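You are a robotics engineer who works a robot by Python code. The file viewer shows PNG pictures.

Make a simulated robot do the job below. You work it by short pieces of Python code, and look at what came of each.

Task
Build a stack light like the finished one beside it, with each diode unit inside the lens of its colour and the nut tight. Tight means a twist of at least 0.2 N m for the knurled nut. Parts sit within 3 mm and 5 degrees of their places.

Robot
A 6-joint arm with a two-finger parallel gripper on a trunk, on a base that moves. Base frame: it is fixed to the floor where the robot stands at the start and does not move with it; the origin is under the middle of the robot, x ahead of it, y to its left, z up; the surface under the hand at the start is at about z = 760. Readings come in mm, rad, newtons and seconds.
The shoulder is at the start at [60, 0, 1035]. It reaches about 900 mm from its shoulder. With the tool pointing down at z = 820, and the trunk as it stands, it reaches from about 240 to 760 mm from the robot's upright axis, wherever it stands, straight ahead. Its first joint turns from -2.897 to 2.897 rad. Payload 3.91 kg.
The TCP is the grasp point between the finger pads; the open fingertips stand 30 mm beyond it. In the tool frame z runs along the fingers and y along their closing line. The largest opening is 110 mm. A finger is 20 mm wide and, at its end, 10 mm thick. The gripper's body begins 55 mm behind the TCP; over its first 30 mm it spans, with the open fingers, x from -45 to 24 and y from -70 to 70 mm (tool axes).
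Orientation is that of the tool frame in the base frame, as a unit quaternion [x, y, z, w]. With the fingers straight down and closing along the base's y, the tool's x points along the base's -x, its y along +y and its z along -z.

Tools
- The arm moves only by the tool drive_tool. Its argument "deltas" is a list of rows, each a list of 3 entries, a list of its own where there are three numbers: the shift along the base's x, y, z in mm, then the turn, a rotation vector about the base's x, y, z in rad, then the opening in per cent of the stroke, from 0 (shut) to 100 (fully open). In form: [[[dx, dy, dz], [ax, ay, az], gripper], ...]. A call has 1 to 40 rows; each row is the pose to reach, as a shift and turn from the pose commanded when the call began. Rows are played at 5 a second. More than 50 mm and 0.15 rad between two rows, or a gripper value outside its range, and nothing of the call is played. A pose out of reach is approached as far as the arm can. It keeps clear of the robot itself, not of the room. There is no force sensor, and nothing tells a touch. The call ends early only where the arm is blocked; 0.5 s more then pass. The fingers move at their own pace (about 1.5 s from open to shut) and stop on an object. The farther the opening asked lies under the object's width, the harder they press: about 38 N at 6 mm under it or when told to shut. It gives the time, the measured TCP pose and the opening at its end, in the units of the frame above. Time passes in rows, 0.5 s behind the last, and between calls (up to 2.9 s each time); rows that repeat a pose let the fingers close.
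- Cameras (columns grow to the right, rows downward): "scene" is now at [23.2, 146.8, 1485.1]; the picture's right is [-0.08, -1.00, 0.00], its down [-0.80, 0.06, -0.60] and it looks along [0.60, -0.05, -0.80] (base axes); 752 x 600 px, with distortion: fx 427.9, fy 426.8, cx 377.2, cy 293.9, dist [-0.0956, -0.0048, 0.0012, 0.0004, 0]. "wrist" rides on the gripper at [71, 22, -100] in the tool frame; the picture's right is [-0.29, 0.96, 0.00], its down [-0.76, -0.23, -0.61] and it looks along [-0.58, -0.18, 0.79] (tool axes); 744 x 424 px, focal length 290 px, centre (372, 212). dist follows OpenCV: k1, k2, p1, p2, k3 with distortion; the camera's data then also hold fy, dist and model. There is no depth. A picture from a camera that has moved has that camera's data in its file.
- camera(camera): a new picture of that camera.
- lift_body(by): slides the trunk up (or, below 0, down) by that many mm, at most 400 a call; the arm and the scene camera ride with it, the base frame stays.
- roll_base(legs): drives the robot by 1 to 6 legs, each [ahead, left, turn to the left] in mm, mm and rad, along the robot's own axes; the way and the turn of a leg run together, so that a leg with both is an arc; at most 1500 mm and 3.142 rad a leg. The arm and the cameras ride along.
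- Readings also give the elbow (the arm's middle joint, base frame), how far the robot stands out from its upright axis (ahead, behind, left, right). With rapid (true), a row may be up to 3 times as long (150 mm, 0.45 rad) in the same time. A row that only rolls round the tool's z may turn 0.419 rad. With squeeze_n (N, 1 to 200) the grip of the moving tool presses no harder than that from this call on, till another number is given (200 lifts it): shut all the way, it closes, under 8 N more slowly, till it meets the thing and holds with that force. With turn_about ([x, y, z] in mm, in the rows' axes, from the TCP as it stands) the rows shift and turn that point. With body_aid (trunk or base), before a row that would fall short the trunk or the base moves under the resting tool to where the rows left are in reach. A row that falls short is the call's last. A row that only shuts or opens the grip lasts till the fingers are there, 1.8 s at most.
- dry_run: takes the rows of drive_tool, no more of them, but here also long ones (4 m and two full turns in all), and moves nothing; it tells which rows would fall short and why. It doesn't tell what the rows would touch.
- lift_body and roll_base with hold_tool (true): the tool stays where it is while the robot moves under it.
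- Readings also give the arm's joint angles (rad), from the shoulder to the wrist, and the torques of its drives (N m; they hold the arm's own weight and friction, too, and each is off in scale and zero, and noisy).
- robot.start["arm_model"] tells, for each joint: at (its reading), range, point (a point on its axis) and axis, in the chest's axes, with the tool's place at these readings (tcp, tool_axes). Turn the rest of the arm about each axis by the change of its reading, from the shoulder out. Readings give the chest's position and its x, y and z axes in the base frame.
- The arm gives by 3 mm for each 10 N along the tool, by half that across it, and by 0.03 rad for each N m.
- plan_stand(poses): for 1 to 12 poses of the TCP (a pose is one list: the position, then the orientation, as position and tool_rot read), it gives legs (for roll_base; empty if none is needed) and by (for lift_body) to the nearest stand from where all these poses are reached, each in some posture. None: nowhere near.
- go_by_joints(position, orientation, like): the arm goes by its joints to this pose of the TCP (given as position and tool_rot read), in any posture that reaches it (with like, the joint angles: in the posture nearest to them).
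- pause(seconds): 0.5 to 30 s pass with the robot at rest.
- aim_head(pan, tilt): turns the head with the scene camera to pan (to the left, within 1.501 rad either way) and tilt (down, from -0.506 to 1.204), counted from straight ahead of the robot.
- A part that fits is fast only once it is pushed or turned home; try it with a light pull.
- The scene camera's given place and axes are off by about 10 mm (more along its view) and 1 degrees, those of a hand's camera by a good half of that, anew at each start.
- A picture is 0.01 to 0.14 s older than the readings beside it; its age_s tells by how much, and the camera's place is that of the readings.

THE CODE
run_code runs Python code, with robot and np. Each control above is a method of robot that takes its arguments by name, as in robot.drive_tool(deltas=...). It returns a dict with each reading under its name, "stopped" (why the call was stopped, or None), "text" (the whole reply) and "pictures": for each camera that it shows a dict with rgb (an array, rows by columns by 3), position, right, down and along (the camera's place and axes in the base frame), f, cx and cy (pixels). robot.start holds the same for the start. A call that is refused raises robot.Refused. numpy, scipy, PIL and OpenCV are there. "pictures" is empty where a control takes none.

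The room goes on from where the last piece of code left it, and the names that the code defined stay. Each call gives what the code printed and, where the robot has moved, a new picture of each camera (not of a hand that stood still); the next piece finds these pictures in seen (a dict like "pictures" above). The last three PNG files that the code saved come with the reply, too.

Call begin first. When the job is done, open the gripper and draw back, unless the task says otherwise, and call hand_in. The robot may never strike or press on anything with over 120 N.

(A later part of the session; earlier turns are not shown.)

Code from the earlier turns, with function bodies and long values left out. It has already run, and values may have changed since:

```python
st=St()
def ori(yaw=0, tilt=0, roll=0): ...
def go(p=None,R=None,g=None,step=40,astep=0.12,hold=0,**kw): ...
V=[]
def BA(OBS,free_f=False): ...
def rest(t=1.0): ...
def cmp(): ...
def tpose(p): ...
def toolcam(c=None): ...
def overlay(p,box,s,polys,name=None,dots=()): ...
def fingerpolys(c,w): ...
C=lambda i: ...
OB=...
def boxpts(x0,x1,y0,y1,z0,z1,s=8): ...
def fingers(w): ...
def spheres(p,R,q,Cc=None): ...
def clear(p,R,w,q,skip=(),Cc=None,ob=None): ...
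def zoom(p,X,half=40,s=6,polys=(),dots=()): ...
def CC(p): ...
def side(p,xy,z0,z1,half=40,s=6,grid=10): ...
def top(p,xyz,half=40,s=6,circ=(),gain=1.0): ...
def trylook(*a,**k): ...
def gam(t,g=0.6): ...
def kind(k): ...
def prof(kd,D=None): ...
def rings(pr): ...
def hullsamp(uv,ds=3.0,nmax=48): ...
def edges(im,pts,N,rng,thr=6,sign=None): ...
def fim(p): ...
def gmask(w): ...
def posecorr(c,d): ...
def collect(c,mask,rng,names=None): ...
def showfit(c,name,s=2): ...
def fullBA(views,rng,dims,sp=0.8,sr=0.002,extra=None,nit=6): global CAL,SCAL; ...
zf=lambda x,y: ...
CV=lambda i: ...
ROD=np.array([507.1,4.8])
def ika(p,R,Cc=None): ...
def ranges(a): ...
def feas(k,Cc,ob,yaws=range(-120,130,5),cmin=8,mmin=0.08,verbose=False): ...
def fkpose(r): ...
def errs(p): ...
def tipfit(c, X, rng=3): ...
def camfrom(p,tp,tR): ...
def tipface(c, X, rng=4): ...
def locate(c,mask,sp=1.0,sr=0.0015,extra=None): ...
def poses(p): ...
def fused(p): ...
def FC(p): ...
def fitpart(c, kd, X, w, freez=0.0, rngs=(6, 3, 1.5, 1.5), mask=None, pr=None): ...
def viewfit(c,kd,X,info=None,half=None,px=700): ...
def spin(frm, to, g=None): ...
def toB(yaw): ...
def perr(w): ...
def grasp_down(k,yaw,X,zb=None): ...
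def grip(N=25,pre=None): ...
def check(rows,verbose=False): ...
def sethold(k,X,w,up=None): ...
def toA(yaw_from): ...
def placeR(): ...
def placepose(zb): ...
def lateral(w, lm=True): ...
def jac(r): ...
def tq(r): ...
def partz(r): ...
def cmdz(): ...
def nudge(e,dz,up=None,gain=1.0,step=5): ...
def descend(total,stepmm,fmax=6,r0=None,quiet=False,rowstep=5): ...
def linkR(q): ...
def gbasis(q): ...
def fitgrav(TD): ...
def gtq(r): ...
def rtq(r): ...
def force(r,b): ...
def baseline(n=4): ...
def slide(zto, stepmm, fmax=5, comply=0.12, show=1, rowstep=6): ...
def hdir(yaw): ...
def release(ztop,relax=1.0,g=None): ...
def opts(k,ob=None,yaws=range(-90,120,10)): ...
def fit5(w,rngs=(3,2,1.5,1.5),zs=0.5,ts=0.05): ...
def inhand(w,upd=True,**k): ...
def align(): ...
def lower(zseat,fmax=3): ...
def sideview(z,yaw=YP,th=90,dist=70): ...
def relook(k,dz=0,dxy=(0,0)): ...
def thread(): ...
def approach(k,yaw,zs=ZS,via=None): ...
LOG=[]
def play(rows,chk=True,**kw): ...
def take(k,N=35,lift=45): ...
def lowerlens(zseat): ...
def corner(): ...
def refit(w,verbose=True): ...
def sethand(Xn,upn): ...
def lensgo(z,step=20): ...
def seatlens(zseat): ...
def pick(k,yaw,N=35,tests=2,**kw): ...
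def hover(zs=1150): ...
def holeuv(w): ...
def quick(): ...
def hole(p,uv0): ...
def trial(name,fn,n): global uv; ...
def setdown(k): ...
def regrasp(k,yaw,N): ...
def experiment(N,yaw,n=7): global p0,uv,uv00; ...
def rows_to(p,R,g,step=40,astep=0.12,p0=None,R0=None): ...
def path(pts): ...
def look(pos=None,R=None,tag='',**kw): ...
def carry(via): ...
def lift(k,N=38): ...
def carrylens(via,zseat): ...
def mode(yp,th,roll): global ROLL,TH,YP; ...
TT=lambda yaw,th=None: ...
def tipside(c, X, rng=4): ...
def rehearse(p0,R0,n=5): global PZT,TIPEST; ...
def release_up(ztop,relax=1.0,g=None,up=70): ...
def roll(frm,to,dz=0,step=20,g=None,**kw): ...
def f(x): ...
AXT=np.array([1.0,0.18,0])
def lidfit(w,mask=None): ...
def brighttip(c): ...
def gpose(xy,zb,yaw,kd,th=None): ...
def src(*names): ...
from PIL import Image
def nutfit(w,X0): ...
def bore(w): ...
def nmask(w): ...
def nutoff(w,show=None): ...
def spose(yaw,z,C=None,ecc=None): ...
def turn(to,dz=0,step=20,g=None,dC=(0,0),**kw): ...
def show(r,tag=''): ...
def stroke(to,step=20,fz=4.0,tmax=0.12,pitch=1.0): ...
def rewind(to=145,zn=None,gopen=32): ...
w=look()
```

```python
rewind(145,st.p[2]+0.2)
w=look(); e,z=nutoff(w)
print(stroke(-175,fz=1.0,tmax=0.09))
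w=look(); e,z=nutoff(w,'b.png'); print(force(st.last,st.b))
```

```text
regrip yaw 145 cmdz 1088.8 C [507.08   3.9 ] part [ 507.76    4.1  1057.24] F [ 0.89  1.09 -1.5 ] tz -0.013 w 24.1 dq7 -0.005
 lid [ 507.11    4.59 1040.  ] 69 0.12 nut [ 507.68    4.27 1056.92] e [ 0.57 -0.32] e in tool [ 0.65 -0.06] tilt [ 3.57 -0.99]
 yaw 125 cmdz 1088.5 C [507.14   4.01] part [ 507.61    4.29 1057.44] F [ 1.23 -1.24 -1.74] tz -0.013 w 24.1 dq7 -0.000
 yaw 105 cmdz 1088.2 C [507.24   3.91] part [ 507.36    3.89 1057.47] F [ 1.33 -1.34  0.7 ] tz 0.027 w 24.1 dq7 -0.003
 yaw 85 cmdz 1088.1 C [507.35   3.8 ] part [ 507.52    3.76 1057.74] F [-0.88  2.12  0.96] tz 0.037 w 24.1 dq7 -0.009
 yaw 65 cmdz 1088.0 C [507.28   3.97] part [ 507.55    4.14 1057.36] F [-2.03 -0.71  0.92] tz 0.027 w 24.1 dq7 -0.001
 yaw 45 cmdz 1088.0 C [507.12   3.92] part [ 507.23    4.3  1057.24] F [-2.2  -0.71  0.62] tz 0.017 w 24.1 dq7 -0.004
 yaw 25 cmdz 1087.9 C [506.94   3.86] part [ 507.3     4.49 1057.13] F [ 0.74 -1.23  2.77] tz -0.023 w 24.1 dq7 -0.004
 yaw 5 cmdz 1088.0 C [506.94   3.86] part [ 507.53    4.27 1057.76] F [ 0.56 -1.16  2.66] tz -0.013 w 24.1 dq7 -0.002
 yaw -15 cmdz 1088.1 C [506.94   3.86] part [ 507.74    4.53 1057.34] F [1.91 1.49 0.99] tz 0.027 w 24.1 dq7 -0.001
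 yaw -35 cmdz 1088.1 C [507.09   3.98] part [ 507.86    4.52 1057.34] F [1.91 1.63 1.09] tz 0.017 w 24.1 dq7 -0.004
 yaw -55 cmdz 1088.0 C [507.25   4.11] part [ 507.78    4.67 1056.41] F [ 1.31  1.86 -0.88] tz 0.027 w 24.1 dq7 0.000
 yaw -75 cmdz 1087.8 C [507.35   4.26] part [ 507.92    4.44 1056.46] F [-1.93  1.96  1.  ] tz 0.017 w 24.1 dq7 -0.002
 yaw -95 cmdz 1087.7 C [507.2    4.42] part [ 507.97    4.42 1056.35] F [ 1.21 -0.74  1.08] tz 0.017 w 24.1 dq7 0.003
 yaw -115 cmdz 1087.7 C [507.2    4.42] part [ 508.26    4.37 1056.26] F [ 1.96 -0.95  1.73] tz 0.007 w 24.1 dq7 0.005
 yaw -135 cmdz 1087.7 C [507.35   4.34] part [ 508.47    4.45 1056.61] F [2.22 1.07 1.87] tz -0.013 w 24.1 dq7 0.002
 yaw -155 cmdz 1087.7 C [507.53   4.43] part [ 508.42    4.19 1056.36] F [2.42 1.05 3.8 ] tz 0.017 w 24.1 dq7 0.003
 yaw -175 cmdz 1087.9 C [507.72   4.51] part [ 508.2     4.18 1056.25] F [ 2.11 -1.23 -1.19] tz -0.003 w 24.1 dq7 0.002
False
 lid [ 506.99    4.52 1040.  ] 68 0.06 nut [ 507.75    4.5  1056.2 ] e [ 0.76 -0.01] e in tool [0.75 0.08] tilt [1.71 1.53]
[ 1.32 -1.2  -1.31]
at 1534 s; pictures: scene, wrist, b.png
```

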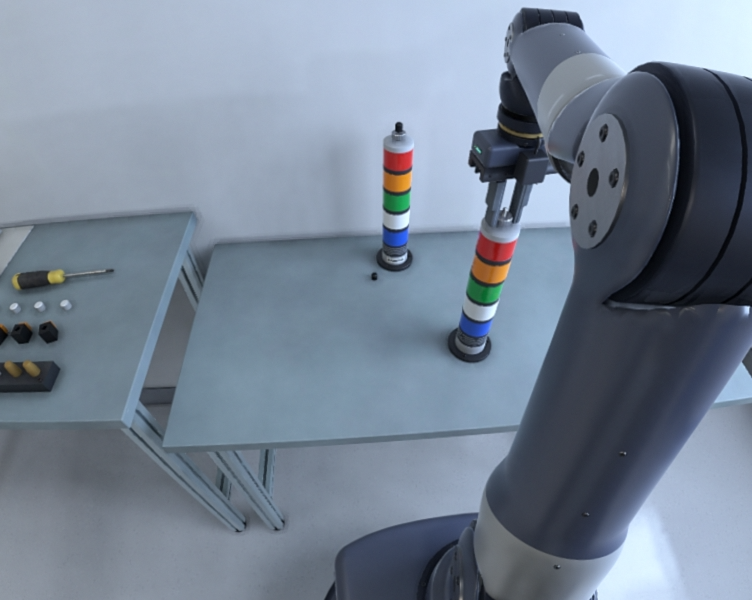

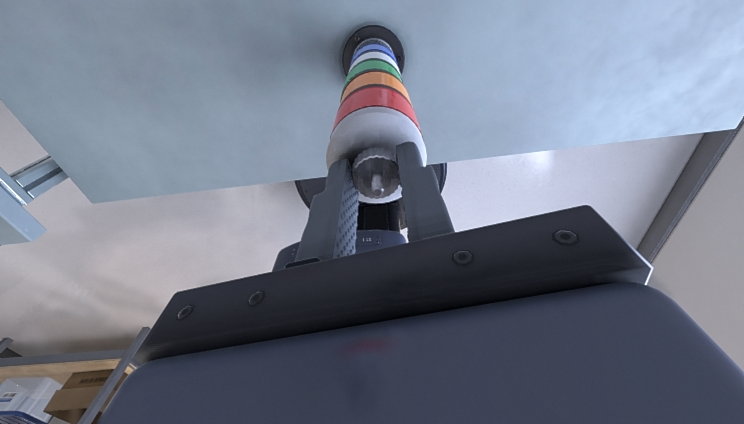

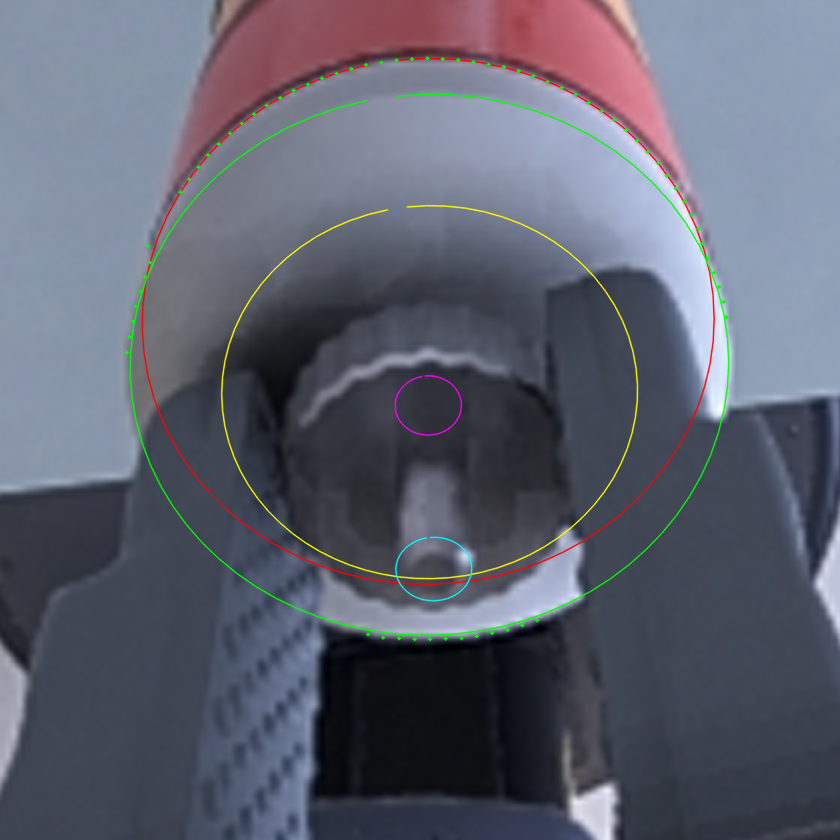

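```python
st.C=np.array([507.3,4.1])
rewind(145,st.p[2]+0.1)
w=look(); e,z=nutoff(w)
print(stroke(-175,step=12,fz=1.0,tmax=0.085))
w=look(); e,z=nutoff(w,'b.png'); print(force(st.last,st.b),(rtq(st.last)-st.b)[5])
```

```text
regrip yaw 145 cmdz 1088.0 C [507.3   4.1] part [ 507.15    4.17 1056.75] F [-1.89 -2.65  0.88] tz 0.020 w 24.6 dq7 0.002
 lid [ 507.33    4.61 1040.  ] 70 0.1 nut [ 507.37    4.65 1056.47] e [0.04 0.05] e in tool [ 0.01 -0.06] tilt [2.2  4.25]
 yaw 133 cmdz 1088.0 C [507.12   3.86] part [ 507.21    4.46 1056.61] F [-2.38 -0.76  0.82] tz 0.030 w 24.6 dq7 -0.001
 yaw 121 cmdz 1087.9 C [506.93   3.8 ] part [ 507.23    4.34 1056.97] F [ 0.65 -0.96  1.22] tz 0.030 w 24.6 dq7 0.002
 yaw 109 cmdz 1087.9 C [506.93   3.8 ] part [ 507.27    4.4  1056.51] F [1.16 0.86 1.9 ] tz 0.080 w 24.6 dq7 -0.002
 yaw 97 cmdz 1088.0 C [506.93   3.8 ] part [ 507.24    4.53 1056.11] F [1.47 0.89 1.34] tz 0.050 w 24.6 dq7 -0.004
 yaw 85 cmdz 1088.0 C [507.05   3.87] part [ 507.23    4.56 1056.11] F [ 2.1  -0.89  1.73] tz 0.040 w 24.6 dq7 -0.003
 yaw 73 cmdz 1088.0 C [507.22   3.79] part [ 507.51    4.74 1056.65] F [-0.96  1.83  1.6 ] tz 0.040 w 24.6 dq7 0.001
 yaw 61 cmdz 1088.0 C [507.14   3.94] part [ 507.48    4.56 1056.61] F [-1.39 -0.27  1.21] tz -0.020 w 24.6 dq7 -0.002
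 yaw 49 cmdz 1088.0 C [507.14   3.94] part [ 507.47    5.06 1056.16] F [-1.92  1.89  1.35] tz 0.020 w 24.6 dq7 -0.002
 yaw 37 cmdz 1088.0 C [506.99   4.09] part [ 507.35    4.96 1056.2 ] F [ 1.21 -0.78  1.03] tz -0.000 w 24.6 dq7 -0.000
 yaw 25 cmdz 1088.0 C [506.99   4.09] part [ 507.64    4.92 1056.1 ] F [-1.08 -0.97  1.41] tz 0.010 w 24.6 dq7 -0.002
 yaw 13 cmdz 1088.0 C [506.99   4.09] part [ 507.81    5.12 1056.22] F [-1.38 -1.07  0.72] tz 0.040 w 24.6 dq7 -0.004
 yaw 1 cmdz 1087.9 C [506.88   4.01] part [ 507.52    4.7  1056.3 ] F [-2.26 -0.87  3.2 ] tz 0.050 w 24.6 dq7 -0.001
 yaw -11 cmdz 1088.1 C [506.7    3.94] part [ 507.6     4.67 1056.17] F [-2.1  -0.71  1.28] tz 0.050 w 24.6 dq7 -0.004
 yaw -23 cmdz 1088.1 C [506.53   3.88] part [ 507.79    4.75 1055.98] F [ 1.52 -1.19  0.85] tz 0.040 w 24.6 dq7 -0.000
 yaw -35 cmdz 1088.1 C [506.65   3.79] part [ 507.81    4.64 1055.96] F [ 2.26 -0.75  1.12] tz 0.060 w 24.6 dq7 -0.002
 yaw -47 cmdz 1088.0 C [506.83   3.73] part [ 508.04    4.7  1056.3 ] F [2.23 0.99 3.22] tz 0.060 w 24.6 dq7 -0.000
 yaw -59 cmdz 1088.2 C [507.01   3.8 ] part [ 508.09    4.45 1056.26] F [ 1.68 -1.06  1.43] tz 0.040 w 24.6 dq7 -0.002
 yaw -71 cmdz 1088.2 C [507.14   3.72] part [ 508.23    4.56 1056.39] F [-1.44 -0.95  1.45] tz 0.060 w 24.6 dq7 -0.004
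 yaw -83 cmdz 1088.2 C [507.03   3.64] part [ 508.04    4.31 1056.43] F [-1.81  0.3   0.63] tz 0.040 w 24.6 dq7 -0.004
 yaw -95 cmdz 1088.2 C [506.88   3.67] part [ 507.72    4.27 1056.1 ] F [-1.87  1.75  0.75] tz 0.050 w 24.6 dq7 -0.006
 yaw -107 cmdz 1088.1 C [506.73   3.81] part [ 507.86    4.   1056.02] F [1.22 0.62 1.02] tz 0.050 w 24.6 dq7 -0.004
 yaw -119 cmdz 1088.1 C [506.73   3.81] part [ 507.84    4.37 1056.25] F [-1.27  2.44  1.43] tz 0.050 w 24.6 dq7 0.000
 yaw -131 cmdz 1088.1 C [506.63   4.  ] part [ 507.74    4.35 1056.26] F [-1.67  0.01  1.09] tz 0.020 w 24.6 dq7 -0.003
 yaw -143 cmdz 1088.1 C [506.5   4. ] part [ 507.87    4.24 1056.4 ] F [ 0.8  -1.2   0.95] tz -0.010 w 24.6 dq7 -0.002
 yaw -155 cmdz 1088.0 C [506.5   4. ] part [ 507.66    4.31 1056.18] F [-1.61 -0.98  1.39] tz -0.010 w 24.6 dq7 -0.000
 yaw -167 cmdz 1088.0 C [506.37   3.92] part [ 507.58    4.39 1055.96] F [ 1.43 -1.39  0.92] tz 0.050 w 24.6 dq7 -0.004
 yaw -175 cmdz 1088.0 C [506.48   3.81] part [ 507.75    4.33 1056.37] F [ 1.79 -1.45  1.28] tz 0.040 w 24.6 dq7 -0.003
False
 lid [ 507.37    4.55 1040.  ] 68 0.07 nut [ 507.48    4.48 1055.82] e [ 0.11 -0.07] e in tool [0.11 0.09] tilt [-1.35  1.53]
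[ 1.9  -1.21  1.31] -0.02000149689757244
at 1560 s; pictures: scene, wrist, b.png
```

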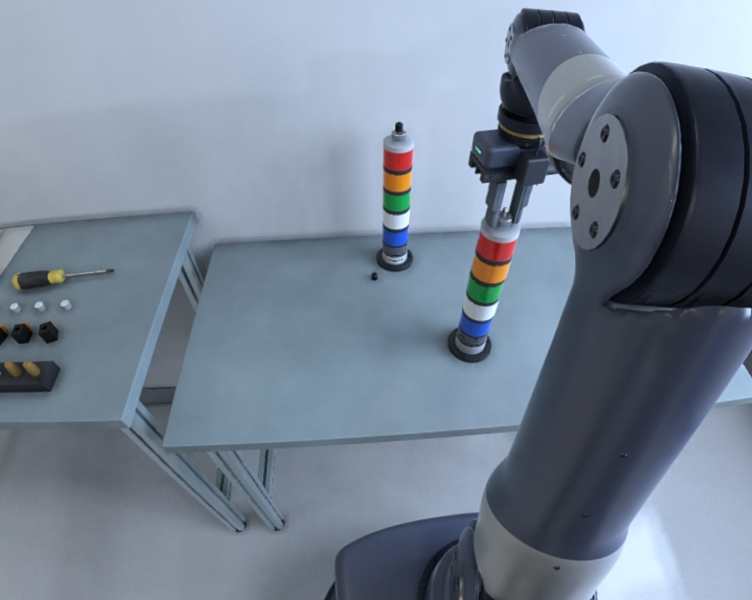

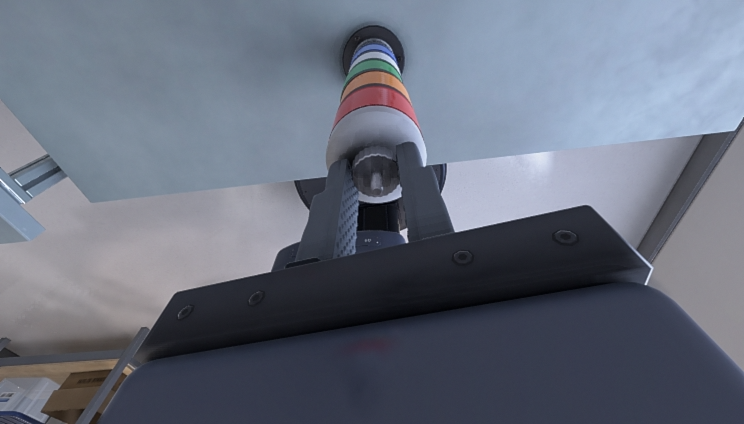

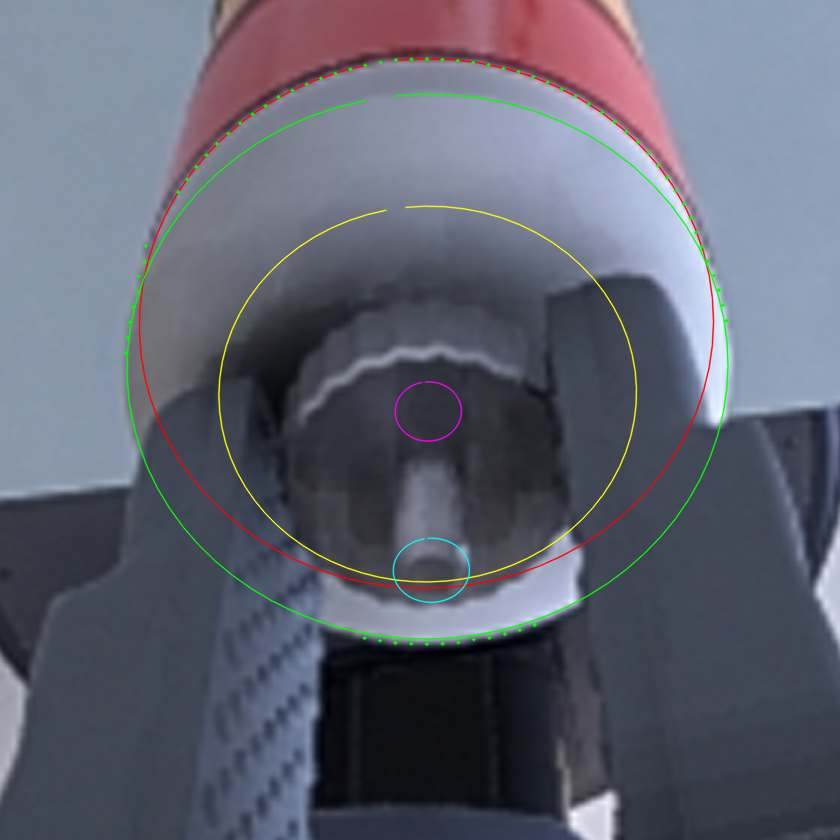

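```python
st.C=np.array([506.9,3.9])
rewind(145,st.p[2])
st.b[5]=np.mean([rtq(r)[5] for r in LOG[-7:-3]])
w=look(); e,z=nutoff(w,'a.png')
print(stroke(-175,step=12,fz=1.5,tmax=0.10))
w=look(); e,z=nutoff(w,'b.png'); print(force(st.last,st.b),(rtq(st.last)-st.b)[5],st.b)
```

```text
regrip yaw 145 cmdz 1088.0 C [506.9   3.9] part [ 507.54    3.2  1056.82] F [-0.82 -0.86 -1.15] tz -0.033 w 24.1 dq7 0.002
 lid [ 506.66    4.05 1040.  ] 68 0.13 nut [ 507.23    3.63 1056.8 ] e [ 0.57 -0.42] e in tool [0.71 0.02] tilt [6.11 2.18]
 yaw 133 cmdz 1087.7 C [506.9   3.9] part [ 507.51    3.1  1056.86] F [0.81 1.16 0.46] tz -0.018 w 24.1 dq7 -0.004
 yaw 121 cmdz 1087.6 C [506.9   3.9] part [ 507.15    3.07 1057.15] F [-1.35  2.44  1.09] tz 0.053 w 24.1 dq7 -0.009
 yaw 109 cmdz 1087.5 C [506.79   4.1 ] part [ 507.37    3.01 1057.1 ] F [-1.03  2.33  0.64] tz 0.053 w 24.1 dq7 -0.004
 yaw 97 cmdz 1087.4 C [506.71   4.28] part [ 507.23    2.96 1056.85] F [-1.67 -0.12  2.71] tz 0.023 w 24.1 dq7 -0.007
 yaw 85 cmdz 1087.5 C [506.58   4.27] part [ 506.96    3.28 1056.88] F [-1.82 -0.78  0.59] tz 0.063 w 24.1 dq7 -0.003
 yaw 73 cmdz 1087.3 C [506.43   4.21] part [ 507.15    3.65 1056.95] F [-1.47 -0.94  2.57] tz 0.083 w 24.1 dq7 -0.007
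 yaw 61 cmdz 1087.4 C [506.31   4.13] part [ 506.9     3.56 1056.78] F [-1.99 -0.69  2.47] tz 0.043 w 24.1 dq7 -0.005
 yaw 49 cmdz 1087.5 C [506.16   4.08] part [ 507.06    3.56 1056.59] F [-1.84 -0.9   0.47] tz 0.073 w 24.1 dq7 -0.006
 yaw 37 cmdz 1087.3 C [506.01   4.01] part [ 506.98    3.61 1057.03] F [-2.15 -0.8  -0.  ] tz 0.053 w 24.1 dq7 -0.007
 yaw 25 cmdz 1087.1 C [505.84   3.94] part [ 506.97    3.9  1056.7 ] F [-1.84 -3.27  2.71] tz 0.103 w 24.1 dq7 -0.004
True
 lid [ 507.38    4.55 1040.  ] 68 0.19 nut [ 507.08    4.57 1056.42] e [-0.3   0.03] e in tool [0.26 0.15] tilt [-3.   -0.95]
[-2.14 -3.2   2.51] 0.09254715900958976 [ 0.04  0.19  0.04 -0.03 -0.02 -0.  ]
at 1576 s; pictures: scene, wrist, a.png, b.png
```

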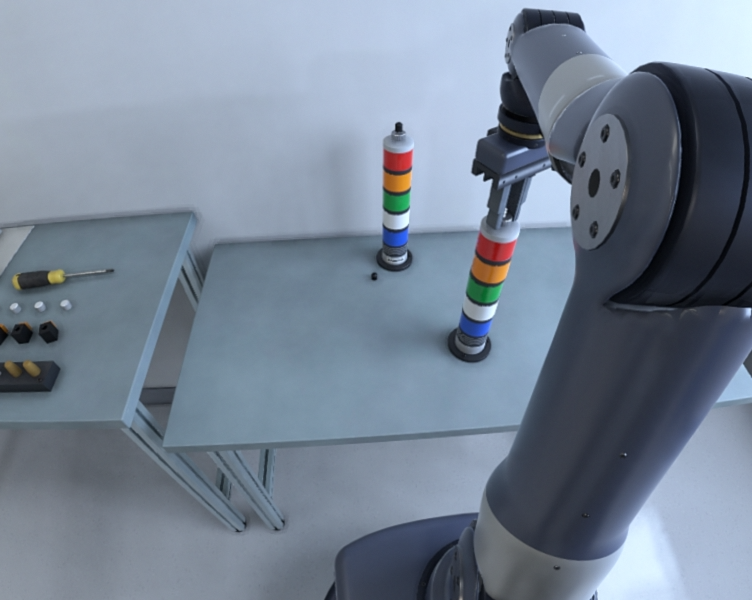

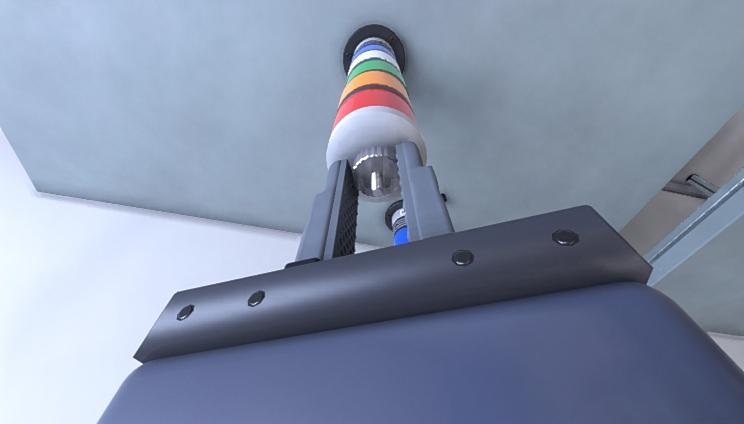

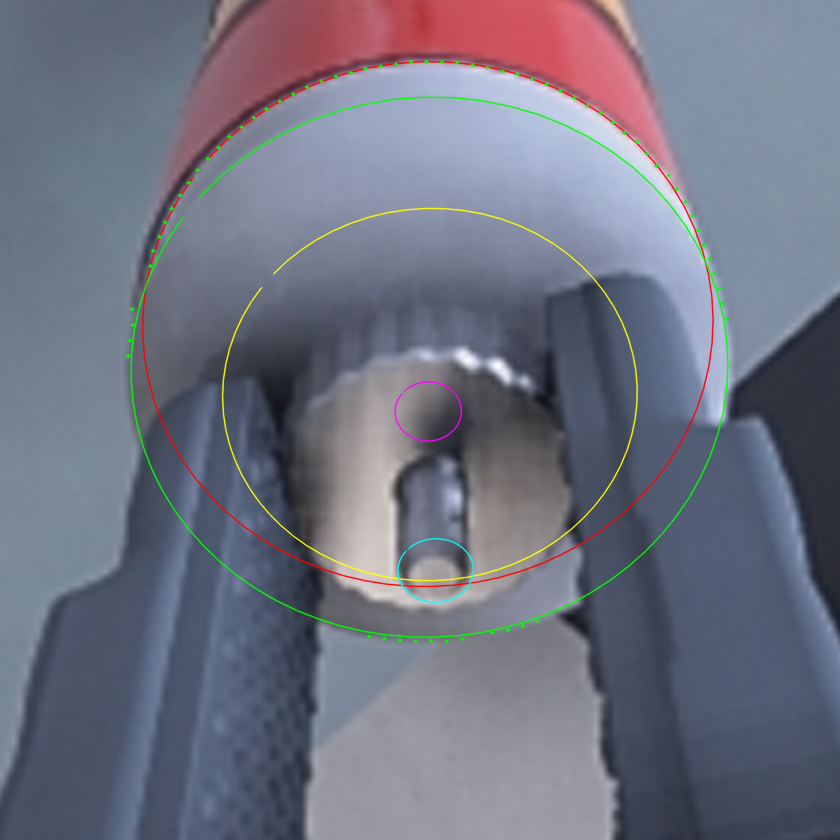

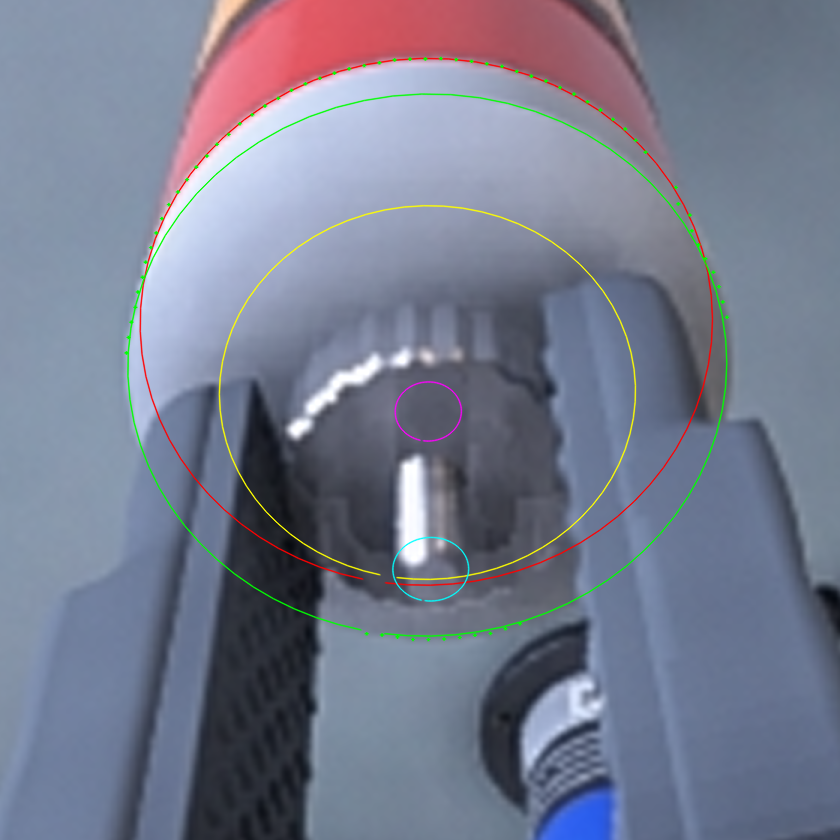

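```python
def tmean(n=3):
    T=[(rtq(st.last)-st.b)[5]]
    for i in range(n-1): T.append((rtq(rest(0.5))-st.b)[5])
    return np.mean(T),np.round(T,2)
F=force(st.last,st.b); TQ=[]
for i in range(24):
    d=np.clip(0.08*F[:2],-.5,.5) if np.linalg.norm(F[:2])>2.5 else (0,0)
    r=turn(st.yaw-8,np.clip(0.1*(F[2]-1.5),-.2,.3),step=4,dC=d); F=show(r); t,T=tmean(3); print('    mean %.3f'%t,T); TQ.append((st.yaw,t))
    if t>0.2 or np.linalg.norm(F)>14: break
w=look(); e,z=nutoff(w,'b.png')
```

```text
yaw 17 cmdz 1087.2 C [505.66   3.69] part [ 507.15    3.89 1057.01] F [1.63 0.82 0.5 ] tz 0.113 w 24.1 dq7 -0.004
    mean 0.079 [0.11 0.07 0.05]
 yaw 9 cmdz 1087.1 C [505.66   3.69] part [ 506.94    4.29 1056.55] F [-1.31  2.1  -1.32] tz 0.123 w 24.1 dq7 -0.006
    mean 0.083 [0.12 0.04 0.08]
 yaw 1 cmdz 1086.9 C [505.66   3.69] part [ 506.76    4.13 1056.35] F [1.75 1.65 0.55] tz 0.093 w 24.1 dq7 -0.008
    mean 0.083 [0.09 0.09 0.06]
 yaw -7 cmdz 1086.9 C [505.66   3.69] part [ 506.87    4.59 1056.35] F [1.87 1.77 0.83] tz 0.133 w 24.1 dq7 -0.005
    mean 0.103 [0.13 0.11 0.06]
 yaw -15 cmdz 1086.8 C [505.81   3.83] part [ 506.91    4.49 1056.33] F [2.13 1.59 2.84] tz 0.143 w 24.1 dq7 -0.004
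    mean 0.089 [0.14 0.06 0.06]
 yaw -23 cmdz 1086.9 C [505.99   3.96] part [ 506.96    4.52 1056.32] F [ 1.9  -0.6   2.97] tz 0.123 w 24.1 dq7 -0.007
    mean 0.086 [0.12 0.07 0.06]
 yaw -31 cmdz 1087.1 C [505.99   3.96] part [ 506.93    4.45 1056.28] F [-1.3   2.06  1.35] tz 0.143 w 24.1 dq7 -0.006
    mean 0.069 [0.14 0.06 0.  ]
 yaw -39 cmdz 1087.1 C [505.99   3.96] part [ 507.08    4.38 1056.23] F [1.89 1.64 3.25] tz 0.153 w 24.1 dq7 -0.006
    mean 0.109 [0.15 0.11 0.06]
 yaw -47 cmdz 1087.2 C [505.99   3.96] part [ 507.24    4.7  1056.16] F [1.58 1.87 1.01] tz 0.153 w 24.1 dq7 -0.004
    mean 0.106 [0.15 0.1  0.06]
 yaw -55 cmdz 1087.2 C [505.99   3.96] part [ 507.33    4.77 1056.16] F [1.82 1.96 0.96] tz 0.183 w 24.1 dq7 -0.004
    mean 0.113 [0.18 0.09 0.06]
 yaw -63 cmdz 1087.1 C [506.13   4.11] part [ 507.33    4.7  1056.13] F [-0.84  2.35  1.15] tz 0.183 w 24.1 dq7 -0.006
    mean 0.099 [0.18 0.05 0.06]
 yaw -71 cmdz 1087.1 C [506.13   4.11] part [ 507.49    4.65 1056.3 ] F [-0.96  2.41  1.2 ] tz 0.163 w 24.1 dq7 -0.007
    mean 0.093 [0.16 0.04 0.07]
 yaw -79 cmdz 1087.1 C [506.05   4.31] part [ 507.44    4.41 1056.3 ] F [-0.89  2.28  0.92] tz 0.172 w 24.1 dq7 -0.006
    mean 0.129 [0.17 0.12 0.09]
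 yaw -87 cmdz 1087.0 C [506.05   4.31] part [ 507.65    4.54 1056.11] F [1.47 1.96 0.76] tz 0.182 w 24.1 dq7 -0.010
    mean 0.129 [0.18 0.13 0.07]
 yaw -95 cmdz 1086.9 C [506.05   4.31] part [ 507.47    4.58 1056.23] F [2.22 1.7  2.94] tz 0.182 w 24.1 dq7 -0.004
    mean 0.126 [0.18 0.12 0.07]
 yaw -103 cmdz 1087.1 C [506.23   4.44] part [ 508.85    4.61 1055.79] F [ 2.29 -0.79  1.25] tz 0.172 w 24.1 dq7 -0.006
    mean 0.096 [0.17 0.06 0.05]
 yaw -111 cmdz 1087.0 C [506.23   4.44] part [ 508.55    4.58 1055.8 ] F [2.19 1.37 1.22] tz 0.202 w 24.1 dq7 -0.009
    mean 0.142 [0.2  0.13 0.09]
 yaw -119 cmdz 1087.0 C [506.41   4.55] part [ 508.65    4.8  1055.83] F [5.02 1.15 1.12] tz 0.182 w 24.1 dq7 -0.009
    mean 0.129 [0.18 0.15 0.05]
 yaw -127 cmdz 1087.0 C [506.81   4.64] part [ 508.8     4.48 1055.79] F [ 2.38 -1.42  1.57] tz 0.202 w 24.1 dq7 -0.008
    mean 0.136 [0.2  0.11 0.09]
 yaw -135 cmdz 1087.0 C [507.     4.53] part [ 508.94    4.34 1055.69] F [ 1.81 -1.52  1.58] tz 0.232 w 24.1 dq7 -0.007
    mean 0.146 [0.23 0.12 0.08]
 yaw -143 cmdz 1087.0 C [507.     4.53] part [ 508.6     4.37 1055.68] F [-1.21  1.87  1.18] tz 0.233 w 24.1 dq7 -0.007
    mean 0.149 [0.23 0.13 0.08]
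 yaw -151 cmdz 1087.0 C [507.     4.53] part [ 508.82    4.29 1055.59] F [-1.6   0.88  3.15] tz 0.233 w 24.1 dq7 -0.007
    mean 0.163 [0.23 0.15 0.1 ]
 yaw -159 cmdz 1087.1 C [507.     4.53] part [ 508.59    4.17 1055.49] F [-2.16 -0.56  1.2 ] tz 0.203 w 24.1 dq7 -0.004
    mean 0.133 [0.2  0.11 0.08]
 yaw -167 cmdz 1087.1 C [507.     4.53] part [ 508.87    4.48 1055.6 ] F [-1.84  2.12  0.79] tz 0.223 w 24.1 dq7 -0.009
    mean 0.159 [0.22 0.13 0.12]
 lid [ 508.23    4.91 1040.  ] 68 0.07 nut [ 508.72    5.19 1055.27] e [0.49 0.28] e in tool [ 0.54 -0.16] tilt [3.36 0.84]
at 1618 s; pictures: scene, wrist, b.png
```

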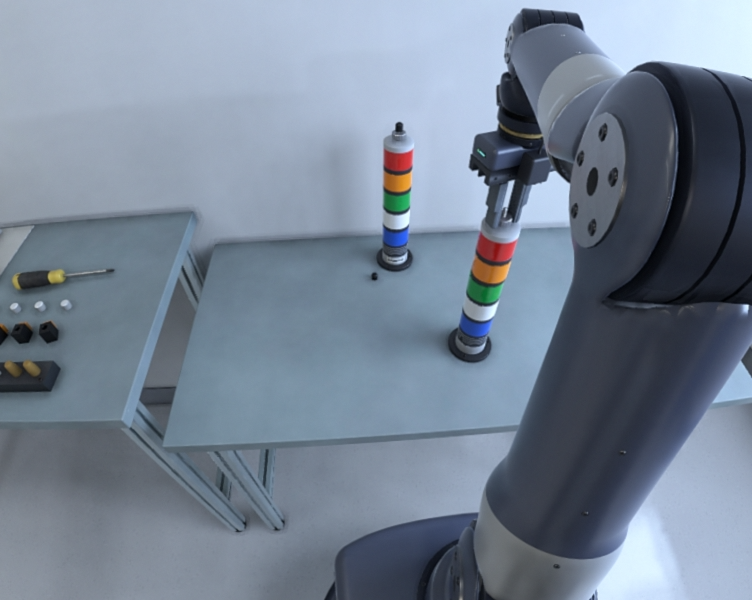

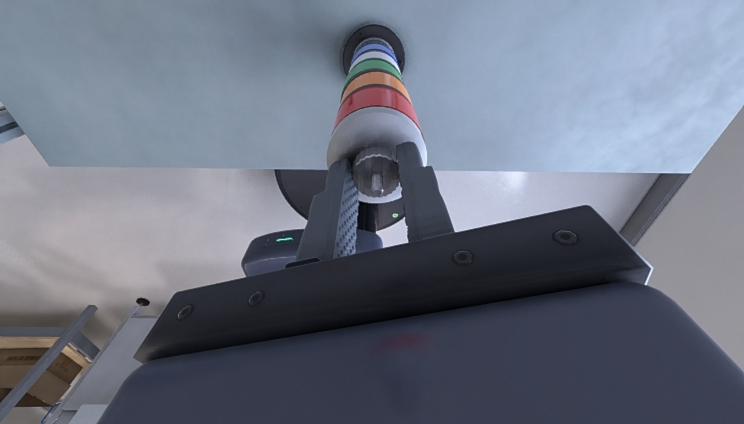

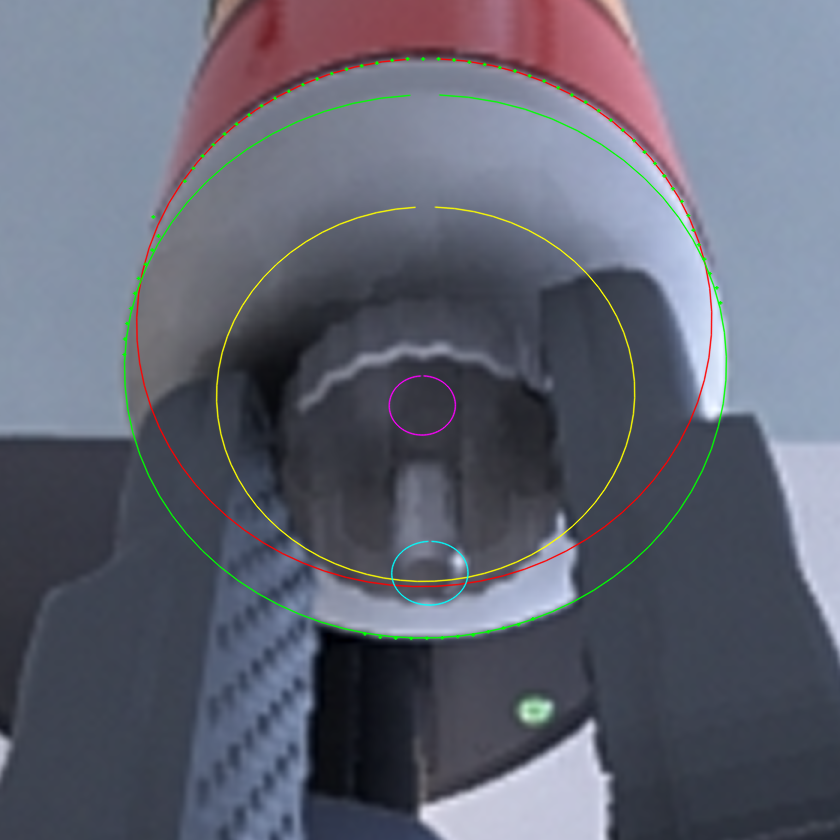

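```python
b5=st.b[5]
st.C=np.array([506.5,4.1])
rewind(145,st.p[2]+0.1); print('baseline',st.b[5],b5); st.b[5]=0.5*(st.b[5]+b5)
w=look(); e,z=nutoff(w,'a.png')
F=force(st.last,st.b); T1=[]
for i in range(20):
    d=np.clip(0.08*F[:2],-.5,.5) if np.linalg.norm(F[:2])>2.5 else (0,0)
    r=turn(st.yaw-8,np.clip(0.1*(F[2]-1.5),-.2,.3),step=4,dC=d); F=show(r); t=(rtq(r)-st.b)[5]; T1.append(t)
    if (len(T1)>=3 and np.mean(T1[-3:])>0.30) or t>0.38 or np.linalg.norm(F)>14: break
w=look(); e,z=nutoff(w,'b.png')
```

```text
regrip yaw 145 cmdz 1087.2 C [506.5   4.1] part [ 507.96    3.4  1057.23] F [ 1.22 -0.82 -1.1 ] tz -0.013 w 24.2 dq7 -0.002
baseline 0.03523165779389258 -0.0005672235147909967
 lid [ 506.31    4.11 1040.  ] 68 0.16 nut [ 507.62    3.56 1057.3 ] e [ 1.31 -0.55] e in tool [ 1.39 -0.29] tilt [-0.79 -0.07]
 yaw 137 cmdz 1087.0 C [506.5   4.1] part [ 507.64    3.59 1056.61] F [ 1.76 -1.13  3.06] tz 0.205 w 24.2 dq7 -0.011
 yaw 129 cmdz 1087.2 C [506.5   4.1] part [ 507.42    3.4  1056.51] F [-0.02 -2.47  1.13] tz 0.235 w 24.5 dq7 -0.010
 yaw 121 cmdz 1087.1 C [506.5   4.1] part [ 507.26    3.64 1056.53] F [-1.74 -0.87  1.41] tz 0.235 w 24.5 dq7 -0.007
 yaw 113 cmdz 1087.1 C [506.5   4.1] part [ 507.27    3.71 1056.29] F [ 0.76 -0.8   1.02] tz 0.355 w 24.7 dq7 -0.016
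 yaw 105 cmdz 1087.1 C [506.5   4.1] part [ 507.35    3.63 1056.16] F [-2.12 -0.9   1.33] tz 0.215 w 24.8 dq7 -0.002
 yaw 97 cmdz 1087.0 C [506.5   4.1] part [ 507.4     3.6  1056.21] F [-2.38 -0.8  -1.82] tz 0.145 w 24.1 dq7 -0.006
 yaw 89 cmdz 1086.8 C [506.31   4.04] part [ 507.35    3.96 1056.33] F [ 0.2  -2.49  0.47] tz 0.245 w 24.3 dq7 -0.009
 yaw 81 cmdz 1086.7 C [506.31   4.04] part [ 507.85    5.33 1055.8 ] F [1.92 0.8  1.33] tz 0.205 w 24.3 dq7 -0.007
 yaw 73 cmdz 1086.7 C [506.31   4.04] part [ 508.08    4.8  1055.84] F [5.26 0.35 1.29] tz 0.275 w 24.6 dq7 -0.011
 yaw 65 cmdz 1086.7 C [506.73   4.06] part [ 507.61    4.96 1056.29] F [ 2.27 -0.32  1.33] tz 0.305 w 24.5 dq7 -0.010
 yaw 57 cmdz 1086.7 C [506.73   4.06] part [ 507.54    4.83 1056.09] F [-0.79 -0.82  3.36] tz 0.145 w 24.5 dq7 -0.005
 yaw 49 cmdz 1086.9 C [506.73   4.06] part [ 507.69    5.03 1055.87] F [-1.42  0.49  1.61] tz 0.245 w 24.2 dq7 -0.006
 yaw 41 cmdz 1086.9 C [506.73   4.06] part [ 507.78    5.12 1055.92] F [ 1.19 -1.18  0.67] tz 0.255 w 24.2 dq7 -0.007
 yaw 33 cmdz 1086.8 C [506.73   4.06] part [ 507.92    4.88 1055.87] F [-0.71  0.03 -1.07] tz 0.225 w 24.2 dq7 -0.011
 yaw 25 cmdz 1086.6 C [506.73   4.06] part [ 508.09    4.95 1056.02] F [-1.58 -0.28  1.19] tz 0.355 w 24.6 dq7 -0.011
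 yaw 17 cmdz 1086.6 C [506.73   4.06] part [ 507.36    4.64 1055.78] F [ 1.16 -1.15  1.08] tz 0.265 w 25.2 dq7 -0.007
 yaw 9 cmdz 1086.5 C [506.73   4.06] part [ 507.93    4.73 1055.99] F [-0.07 -1.01  1.49] tz 0.135 w 24.8 dq7 -0.002
 yaw 1 cmdz 1086.5 C [506.73   4.06] part [ 507.45    4.8  1055.97] F [-1.16 -0.33  1.25] tz 0.285 w 24.1 dq7 -0.011
 yaw -7 cmdz 1086.5 C [506.73   4.06] part [ 507.33    4.98 1055.6 ] F [ 0.18 -1.07  1.31] tz 0.235 w 24.1 dq7 -0.011
 yaw -15 cmdz 1086.5 C [506.73   4.06] part [ 507.33    5.01 1055.91] F [-1.62 -0.96  1.  ] tz 0.205 w 24.1 dq7 -0.008
 lid [ 507.16    4.43 1040.  ] 65 0.15 nut [ 506.89    4.87 1055.32] e [-0.27  0.43] e in tool [0.37 0.35] tilt [3.98 1.56]
at 1641 s; pictures: scene, wrist, a.png, b.png
```

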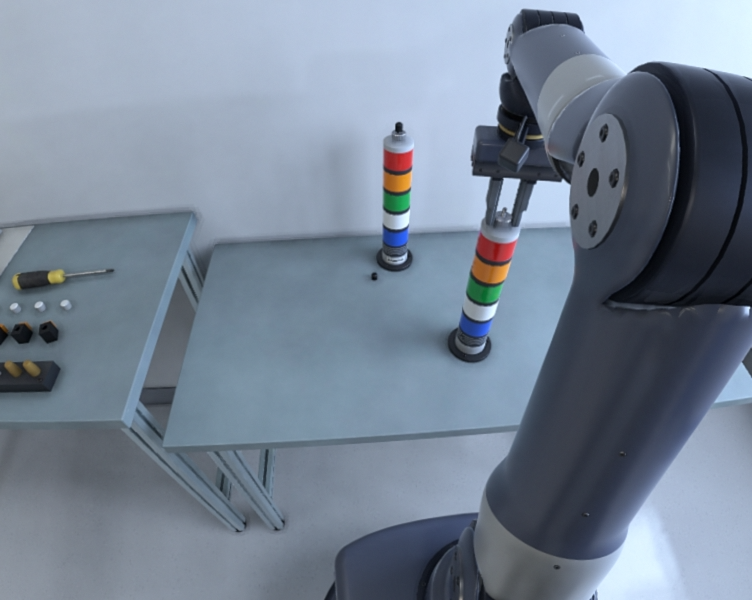

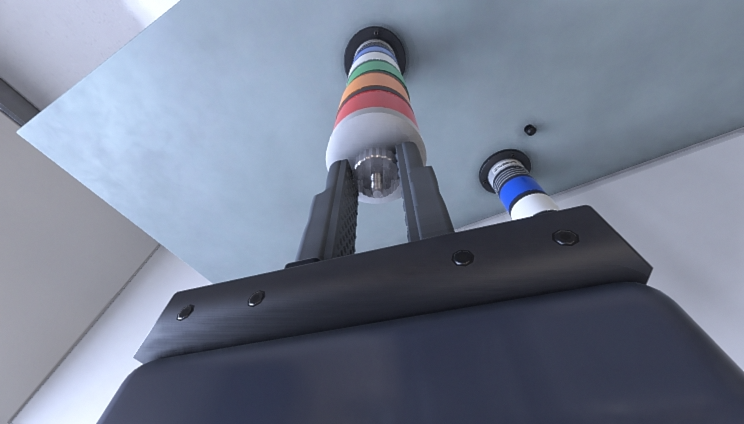

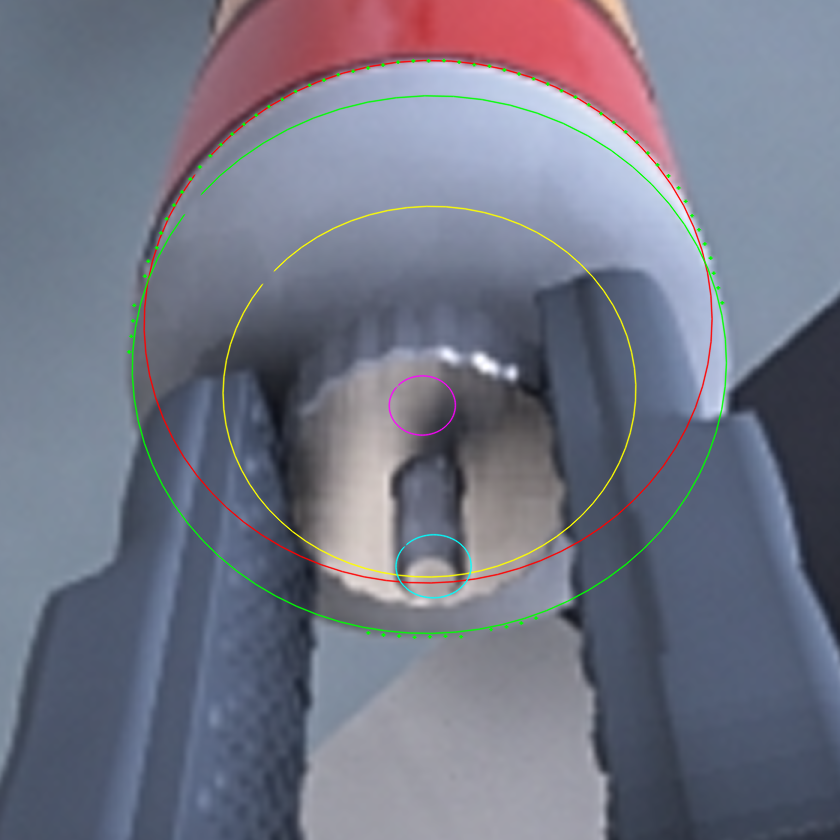

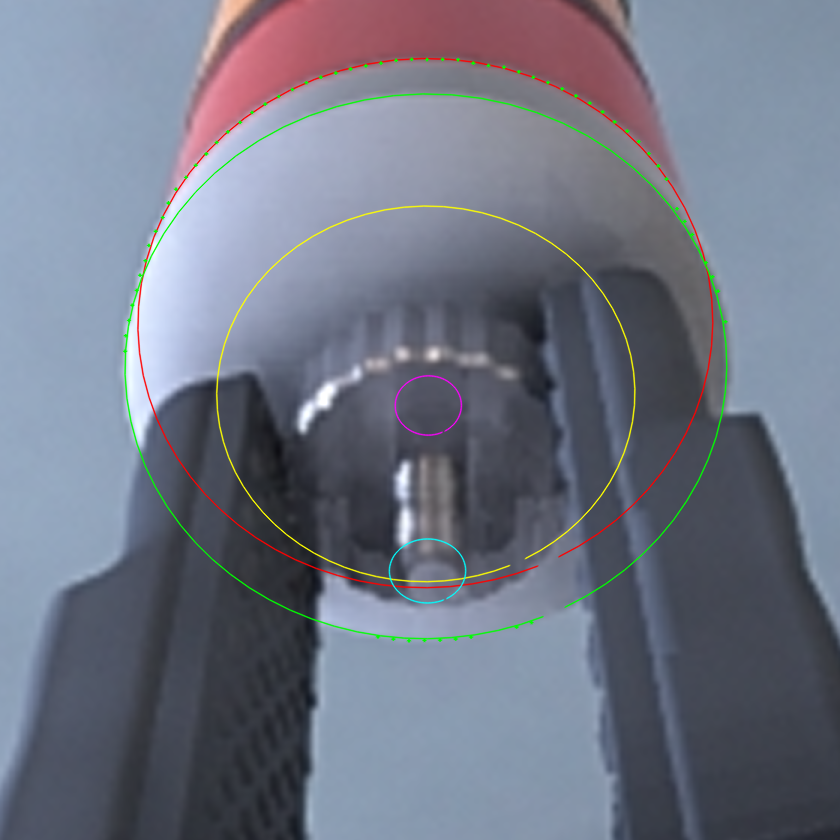

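```python
print('rest torque',(rtq(st.last)-st.b)[5])
st.held=None
go(g=(st.last['gripper_width']+3.5)/1.1); go(g=36)
w=look(st.p+[0,0,15],step=8); 
w=look(st.p+[0,0,50],step=20); st.skip=(); st.chkheld=True
OB['nutz']=(*ROD,13,1070)
print(st.p,st.yaw,st.last['joint angles'])
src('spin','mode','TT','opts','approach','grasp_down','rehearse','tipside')
Image.fromarray(zoom(w,np.r_[ROD,1060],50,8)).save('a.png')
```

```text
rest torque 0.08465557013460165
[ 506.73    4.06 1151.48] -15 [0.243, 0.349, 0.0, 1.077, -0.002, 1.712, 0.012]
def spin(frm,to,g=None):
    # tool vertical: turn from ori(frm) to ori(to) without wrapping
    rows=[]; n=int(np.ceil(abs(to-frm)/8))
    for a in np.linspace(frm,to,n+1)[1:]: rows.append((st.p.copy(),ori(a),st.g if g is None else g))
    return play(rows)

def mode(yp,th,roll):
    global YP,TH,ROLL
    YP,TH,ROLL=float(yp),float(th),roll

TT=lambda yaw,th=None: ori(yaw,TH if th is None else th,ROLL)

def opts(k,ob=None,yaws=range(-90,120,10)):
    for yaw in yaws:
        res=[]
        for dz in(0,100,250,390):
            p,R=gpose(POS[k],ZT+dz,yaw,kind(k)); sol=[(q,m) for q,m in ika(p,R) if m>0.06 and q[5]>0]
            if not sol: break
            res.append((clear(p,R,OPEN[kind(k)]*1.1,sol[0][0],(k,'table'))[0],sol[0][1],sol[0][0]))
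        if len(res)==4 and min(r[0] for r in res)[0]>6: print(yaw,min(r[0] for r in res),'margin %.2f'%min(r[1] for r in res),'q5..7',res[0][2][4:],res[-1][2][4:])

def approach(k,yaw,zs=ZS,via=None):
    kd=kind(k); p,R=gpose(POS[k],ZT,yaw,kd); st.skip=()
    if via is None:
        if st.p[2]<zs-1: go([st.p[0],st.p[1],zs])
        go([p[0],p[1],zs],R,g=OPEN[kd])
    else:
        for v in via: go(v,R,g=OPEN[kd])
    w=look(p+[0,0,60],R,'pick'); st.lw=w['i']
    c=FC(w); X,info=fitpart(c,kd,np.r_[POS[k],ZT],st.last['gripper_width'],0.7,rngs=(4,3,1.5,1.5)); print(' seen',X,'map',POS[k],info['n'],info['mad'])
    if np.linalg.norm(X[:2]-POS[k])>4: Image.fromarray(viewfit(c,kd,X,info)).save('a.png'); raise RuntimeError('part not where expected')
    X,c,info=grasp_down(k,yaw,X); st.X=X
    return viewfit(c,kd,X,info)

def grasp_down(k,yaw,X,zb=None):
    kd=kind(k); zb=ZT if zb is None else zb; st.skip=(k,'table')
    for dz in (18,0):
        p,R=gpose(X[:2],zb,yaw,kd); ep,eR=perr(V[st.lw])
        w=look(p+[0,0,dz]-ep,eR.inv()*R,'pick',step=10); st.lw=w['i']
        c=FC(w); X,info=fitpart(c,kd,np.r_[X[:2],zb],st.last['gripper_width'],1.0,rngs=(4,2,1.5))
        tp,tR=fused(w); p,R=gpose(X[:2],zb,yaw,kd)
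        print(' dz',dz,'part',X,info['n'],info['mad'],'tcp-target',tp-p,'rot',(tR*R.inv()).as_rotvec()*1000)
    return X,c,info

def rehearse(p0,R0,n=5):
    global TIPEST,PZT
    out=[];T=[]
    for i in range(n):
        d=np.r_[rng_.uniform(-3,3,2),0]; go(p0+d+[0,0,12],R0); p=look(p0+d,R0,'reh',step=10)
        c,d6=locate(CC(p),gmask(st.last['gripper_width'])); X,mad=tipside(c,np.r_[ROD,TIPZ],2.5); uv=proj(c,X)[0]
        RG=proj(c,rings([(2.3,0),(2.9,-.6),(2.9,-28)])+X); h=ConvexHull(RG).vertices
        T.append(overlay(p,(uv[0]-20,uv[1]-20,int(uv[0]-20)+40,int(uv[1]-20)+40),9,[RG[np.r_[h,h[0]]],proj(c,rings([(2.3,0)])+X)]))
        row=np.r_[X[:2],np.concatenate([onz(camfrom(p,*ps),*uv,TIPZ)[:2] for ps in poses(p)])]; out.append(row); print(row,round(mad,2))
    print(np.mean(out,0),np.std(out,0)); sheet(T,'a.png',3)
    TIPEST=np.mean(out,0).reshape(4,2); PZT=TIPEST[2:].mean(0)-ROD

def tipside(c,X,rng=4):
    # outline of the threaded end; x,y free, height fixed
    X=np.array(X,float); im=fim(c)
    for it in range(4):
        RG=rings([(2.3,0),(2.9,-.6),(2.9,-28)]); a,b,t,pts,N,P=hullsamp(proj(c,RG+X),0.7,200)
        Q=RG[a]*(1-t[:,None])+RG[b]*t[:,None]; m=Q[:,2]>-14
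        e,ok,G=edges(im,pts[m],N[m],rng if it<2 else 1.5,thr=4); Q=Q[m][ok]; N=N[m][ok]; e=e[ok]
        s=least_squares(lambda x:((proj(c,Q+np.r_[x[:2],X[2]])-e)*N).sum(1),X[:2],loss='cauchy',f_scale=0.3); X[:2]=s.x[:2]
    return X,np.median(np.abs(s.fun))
at 1647 s; pictures: scene, wrist, a.png
```

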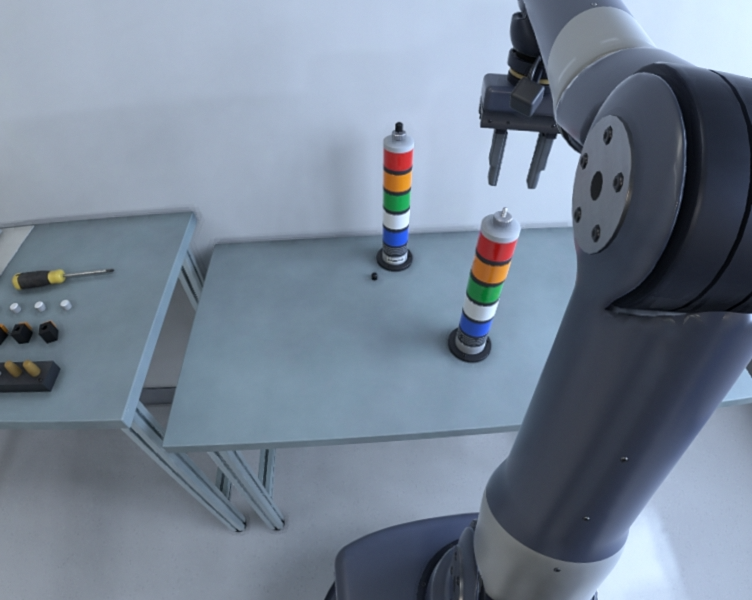

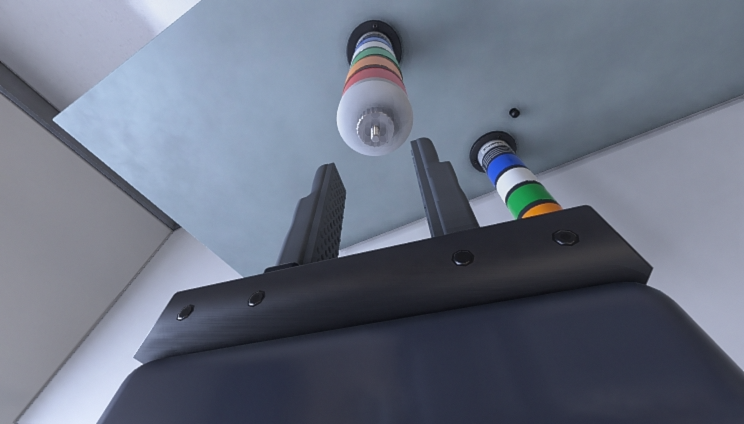

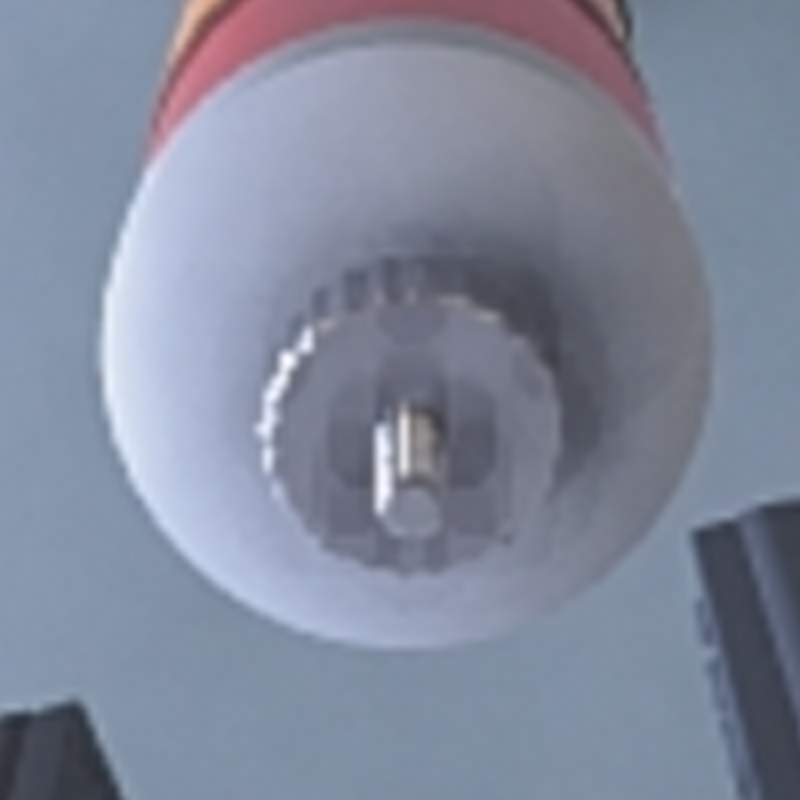

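```python
go([460,-40,1155],ori(0)); spin(0,-130); mode(50,55,180)
go([440,-60,1150],TT(50,55),step=25)
go(np.r_[ROD,1110]-hdir(50)*110,TT(50,90),step=25)
w=sideview(1062,th=105,dist=70)
a=side(w,ROD,990,1100,40,6.3); b=side(V[34],(764.6,106),990,1100,40,6.3)
Image.fromarray(np.hstack([a,b])).save('a.png')
```

```text
at 1658 s; pictures: scene, wrist, a.png
```

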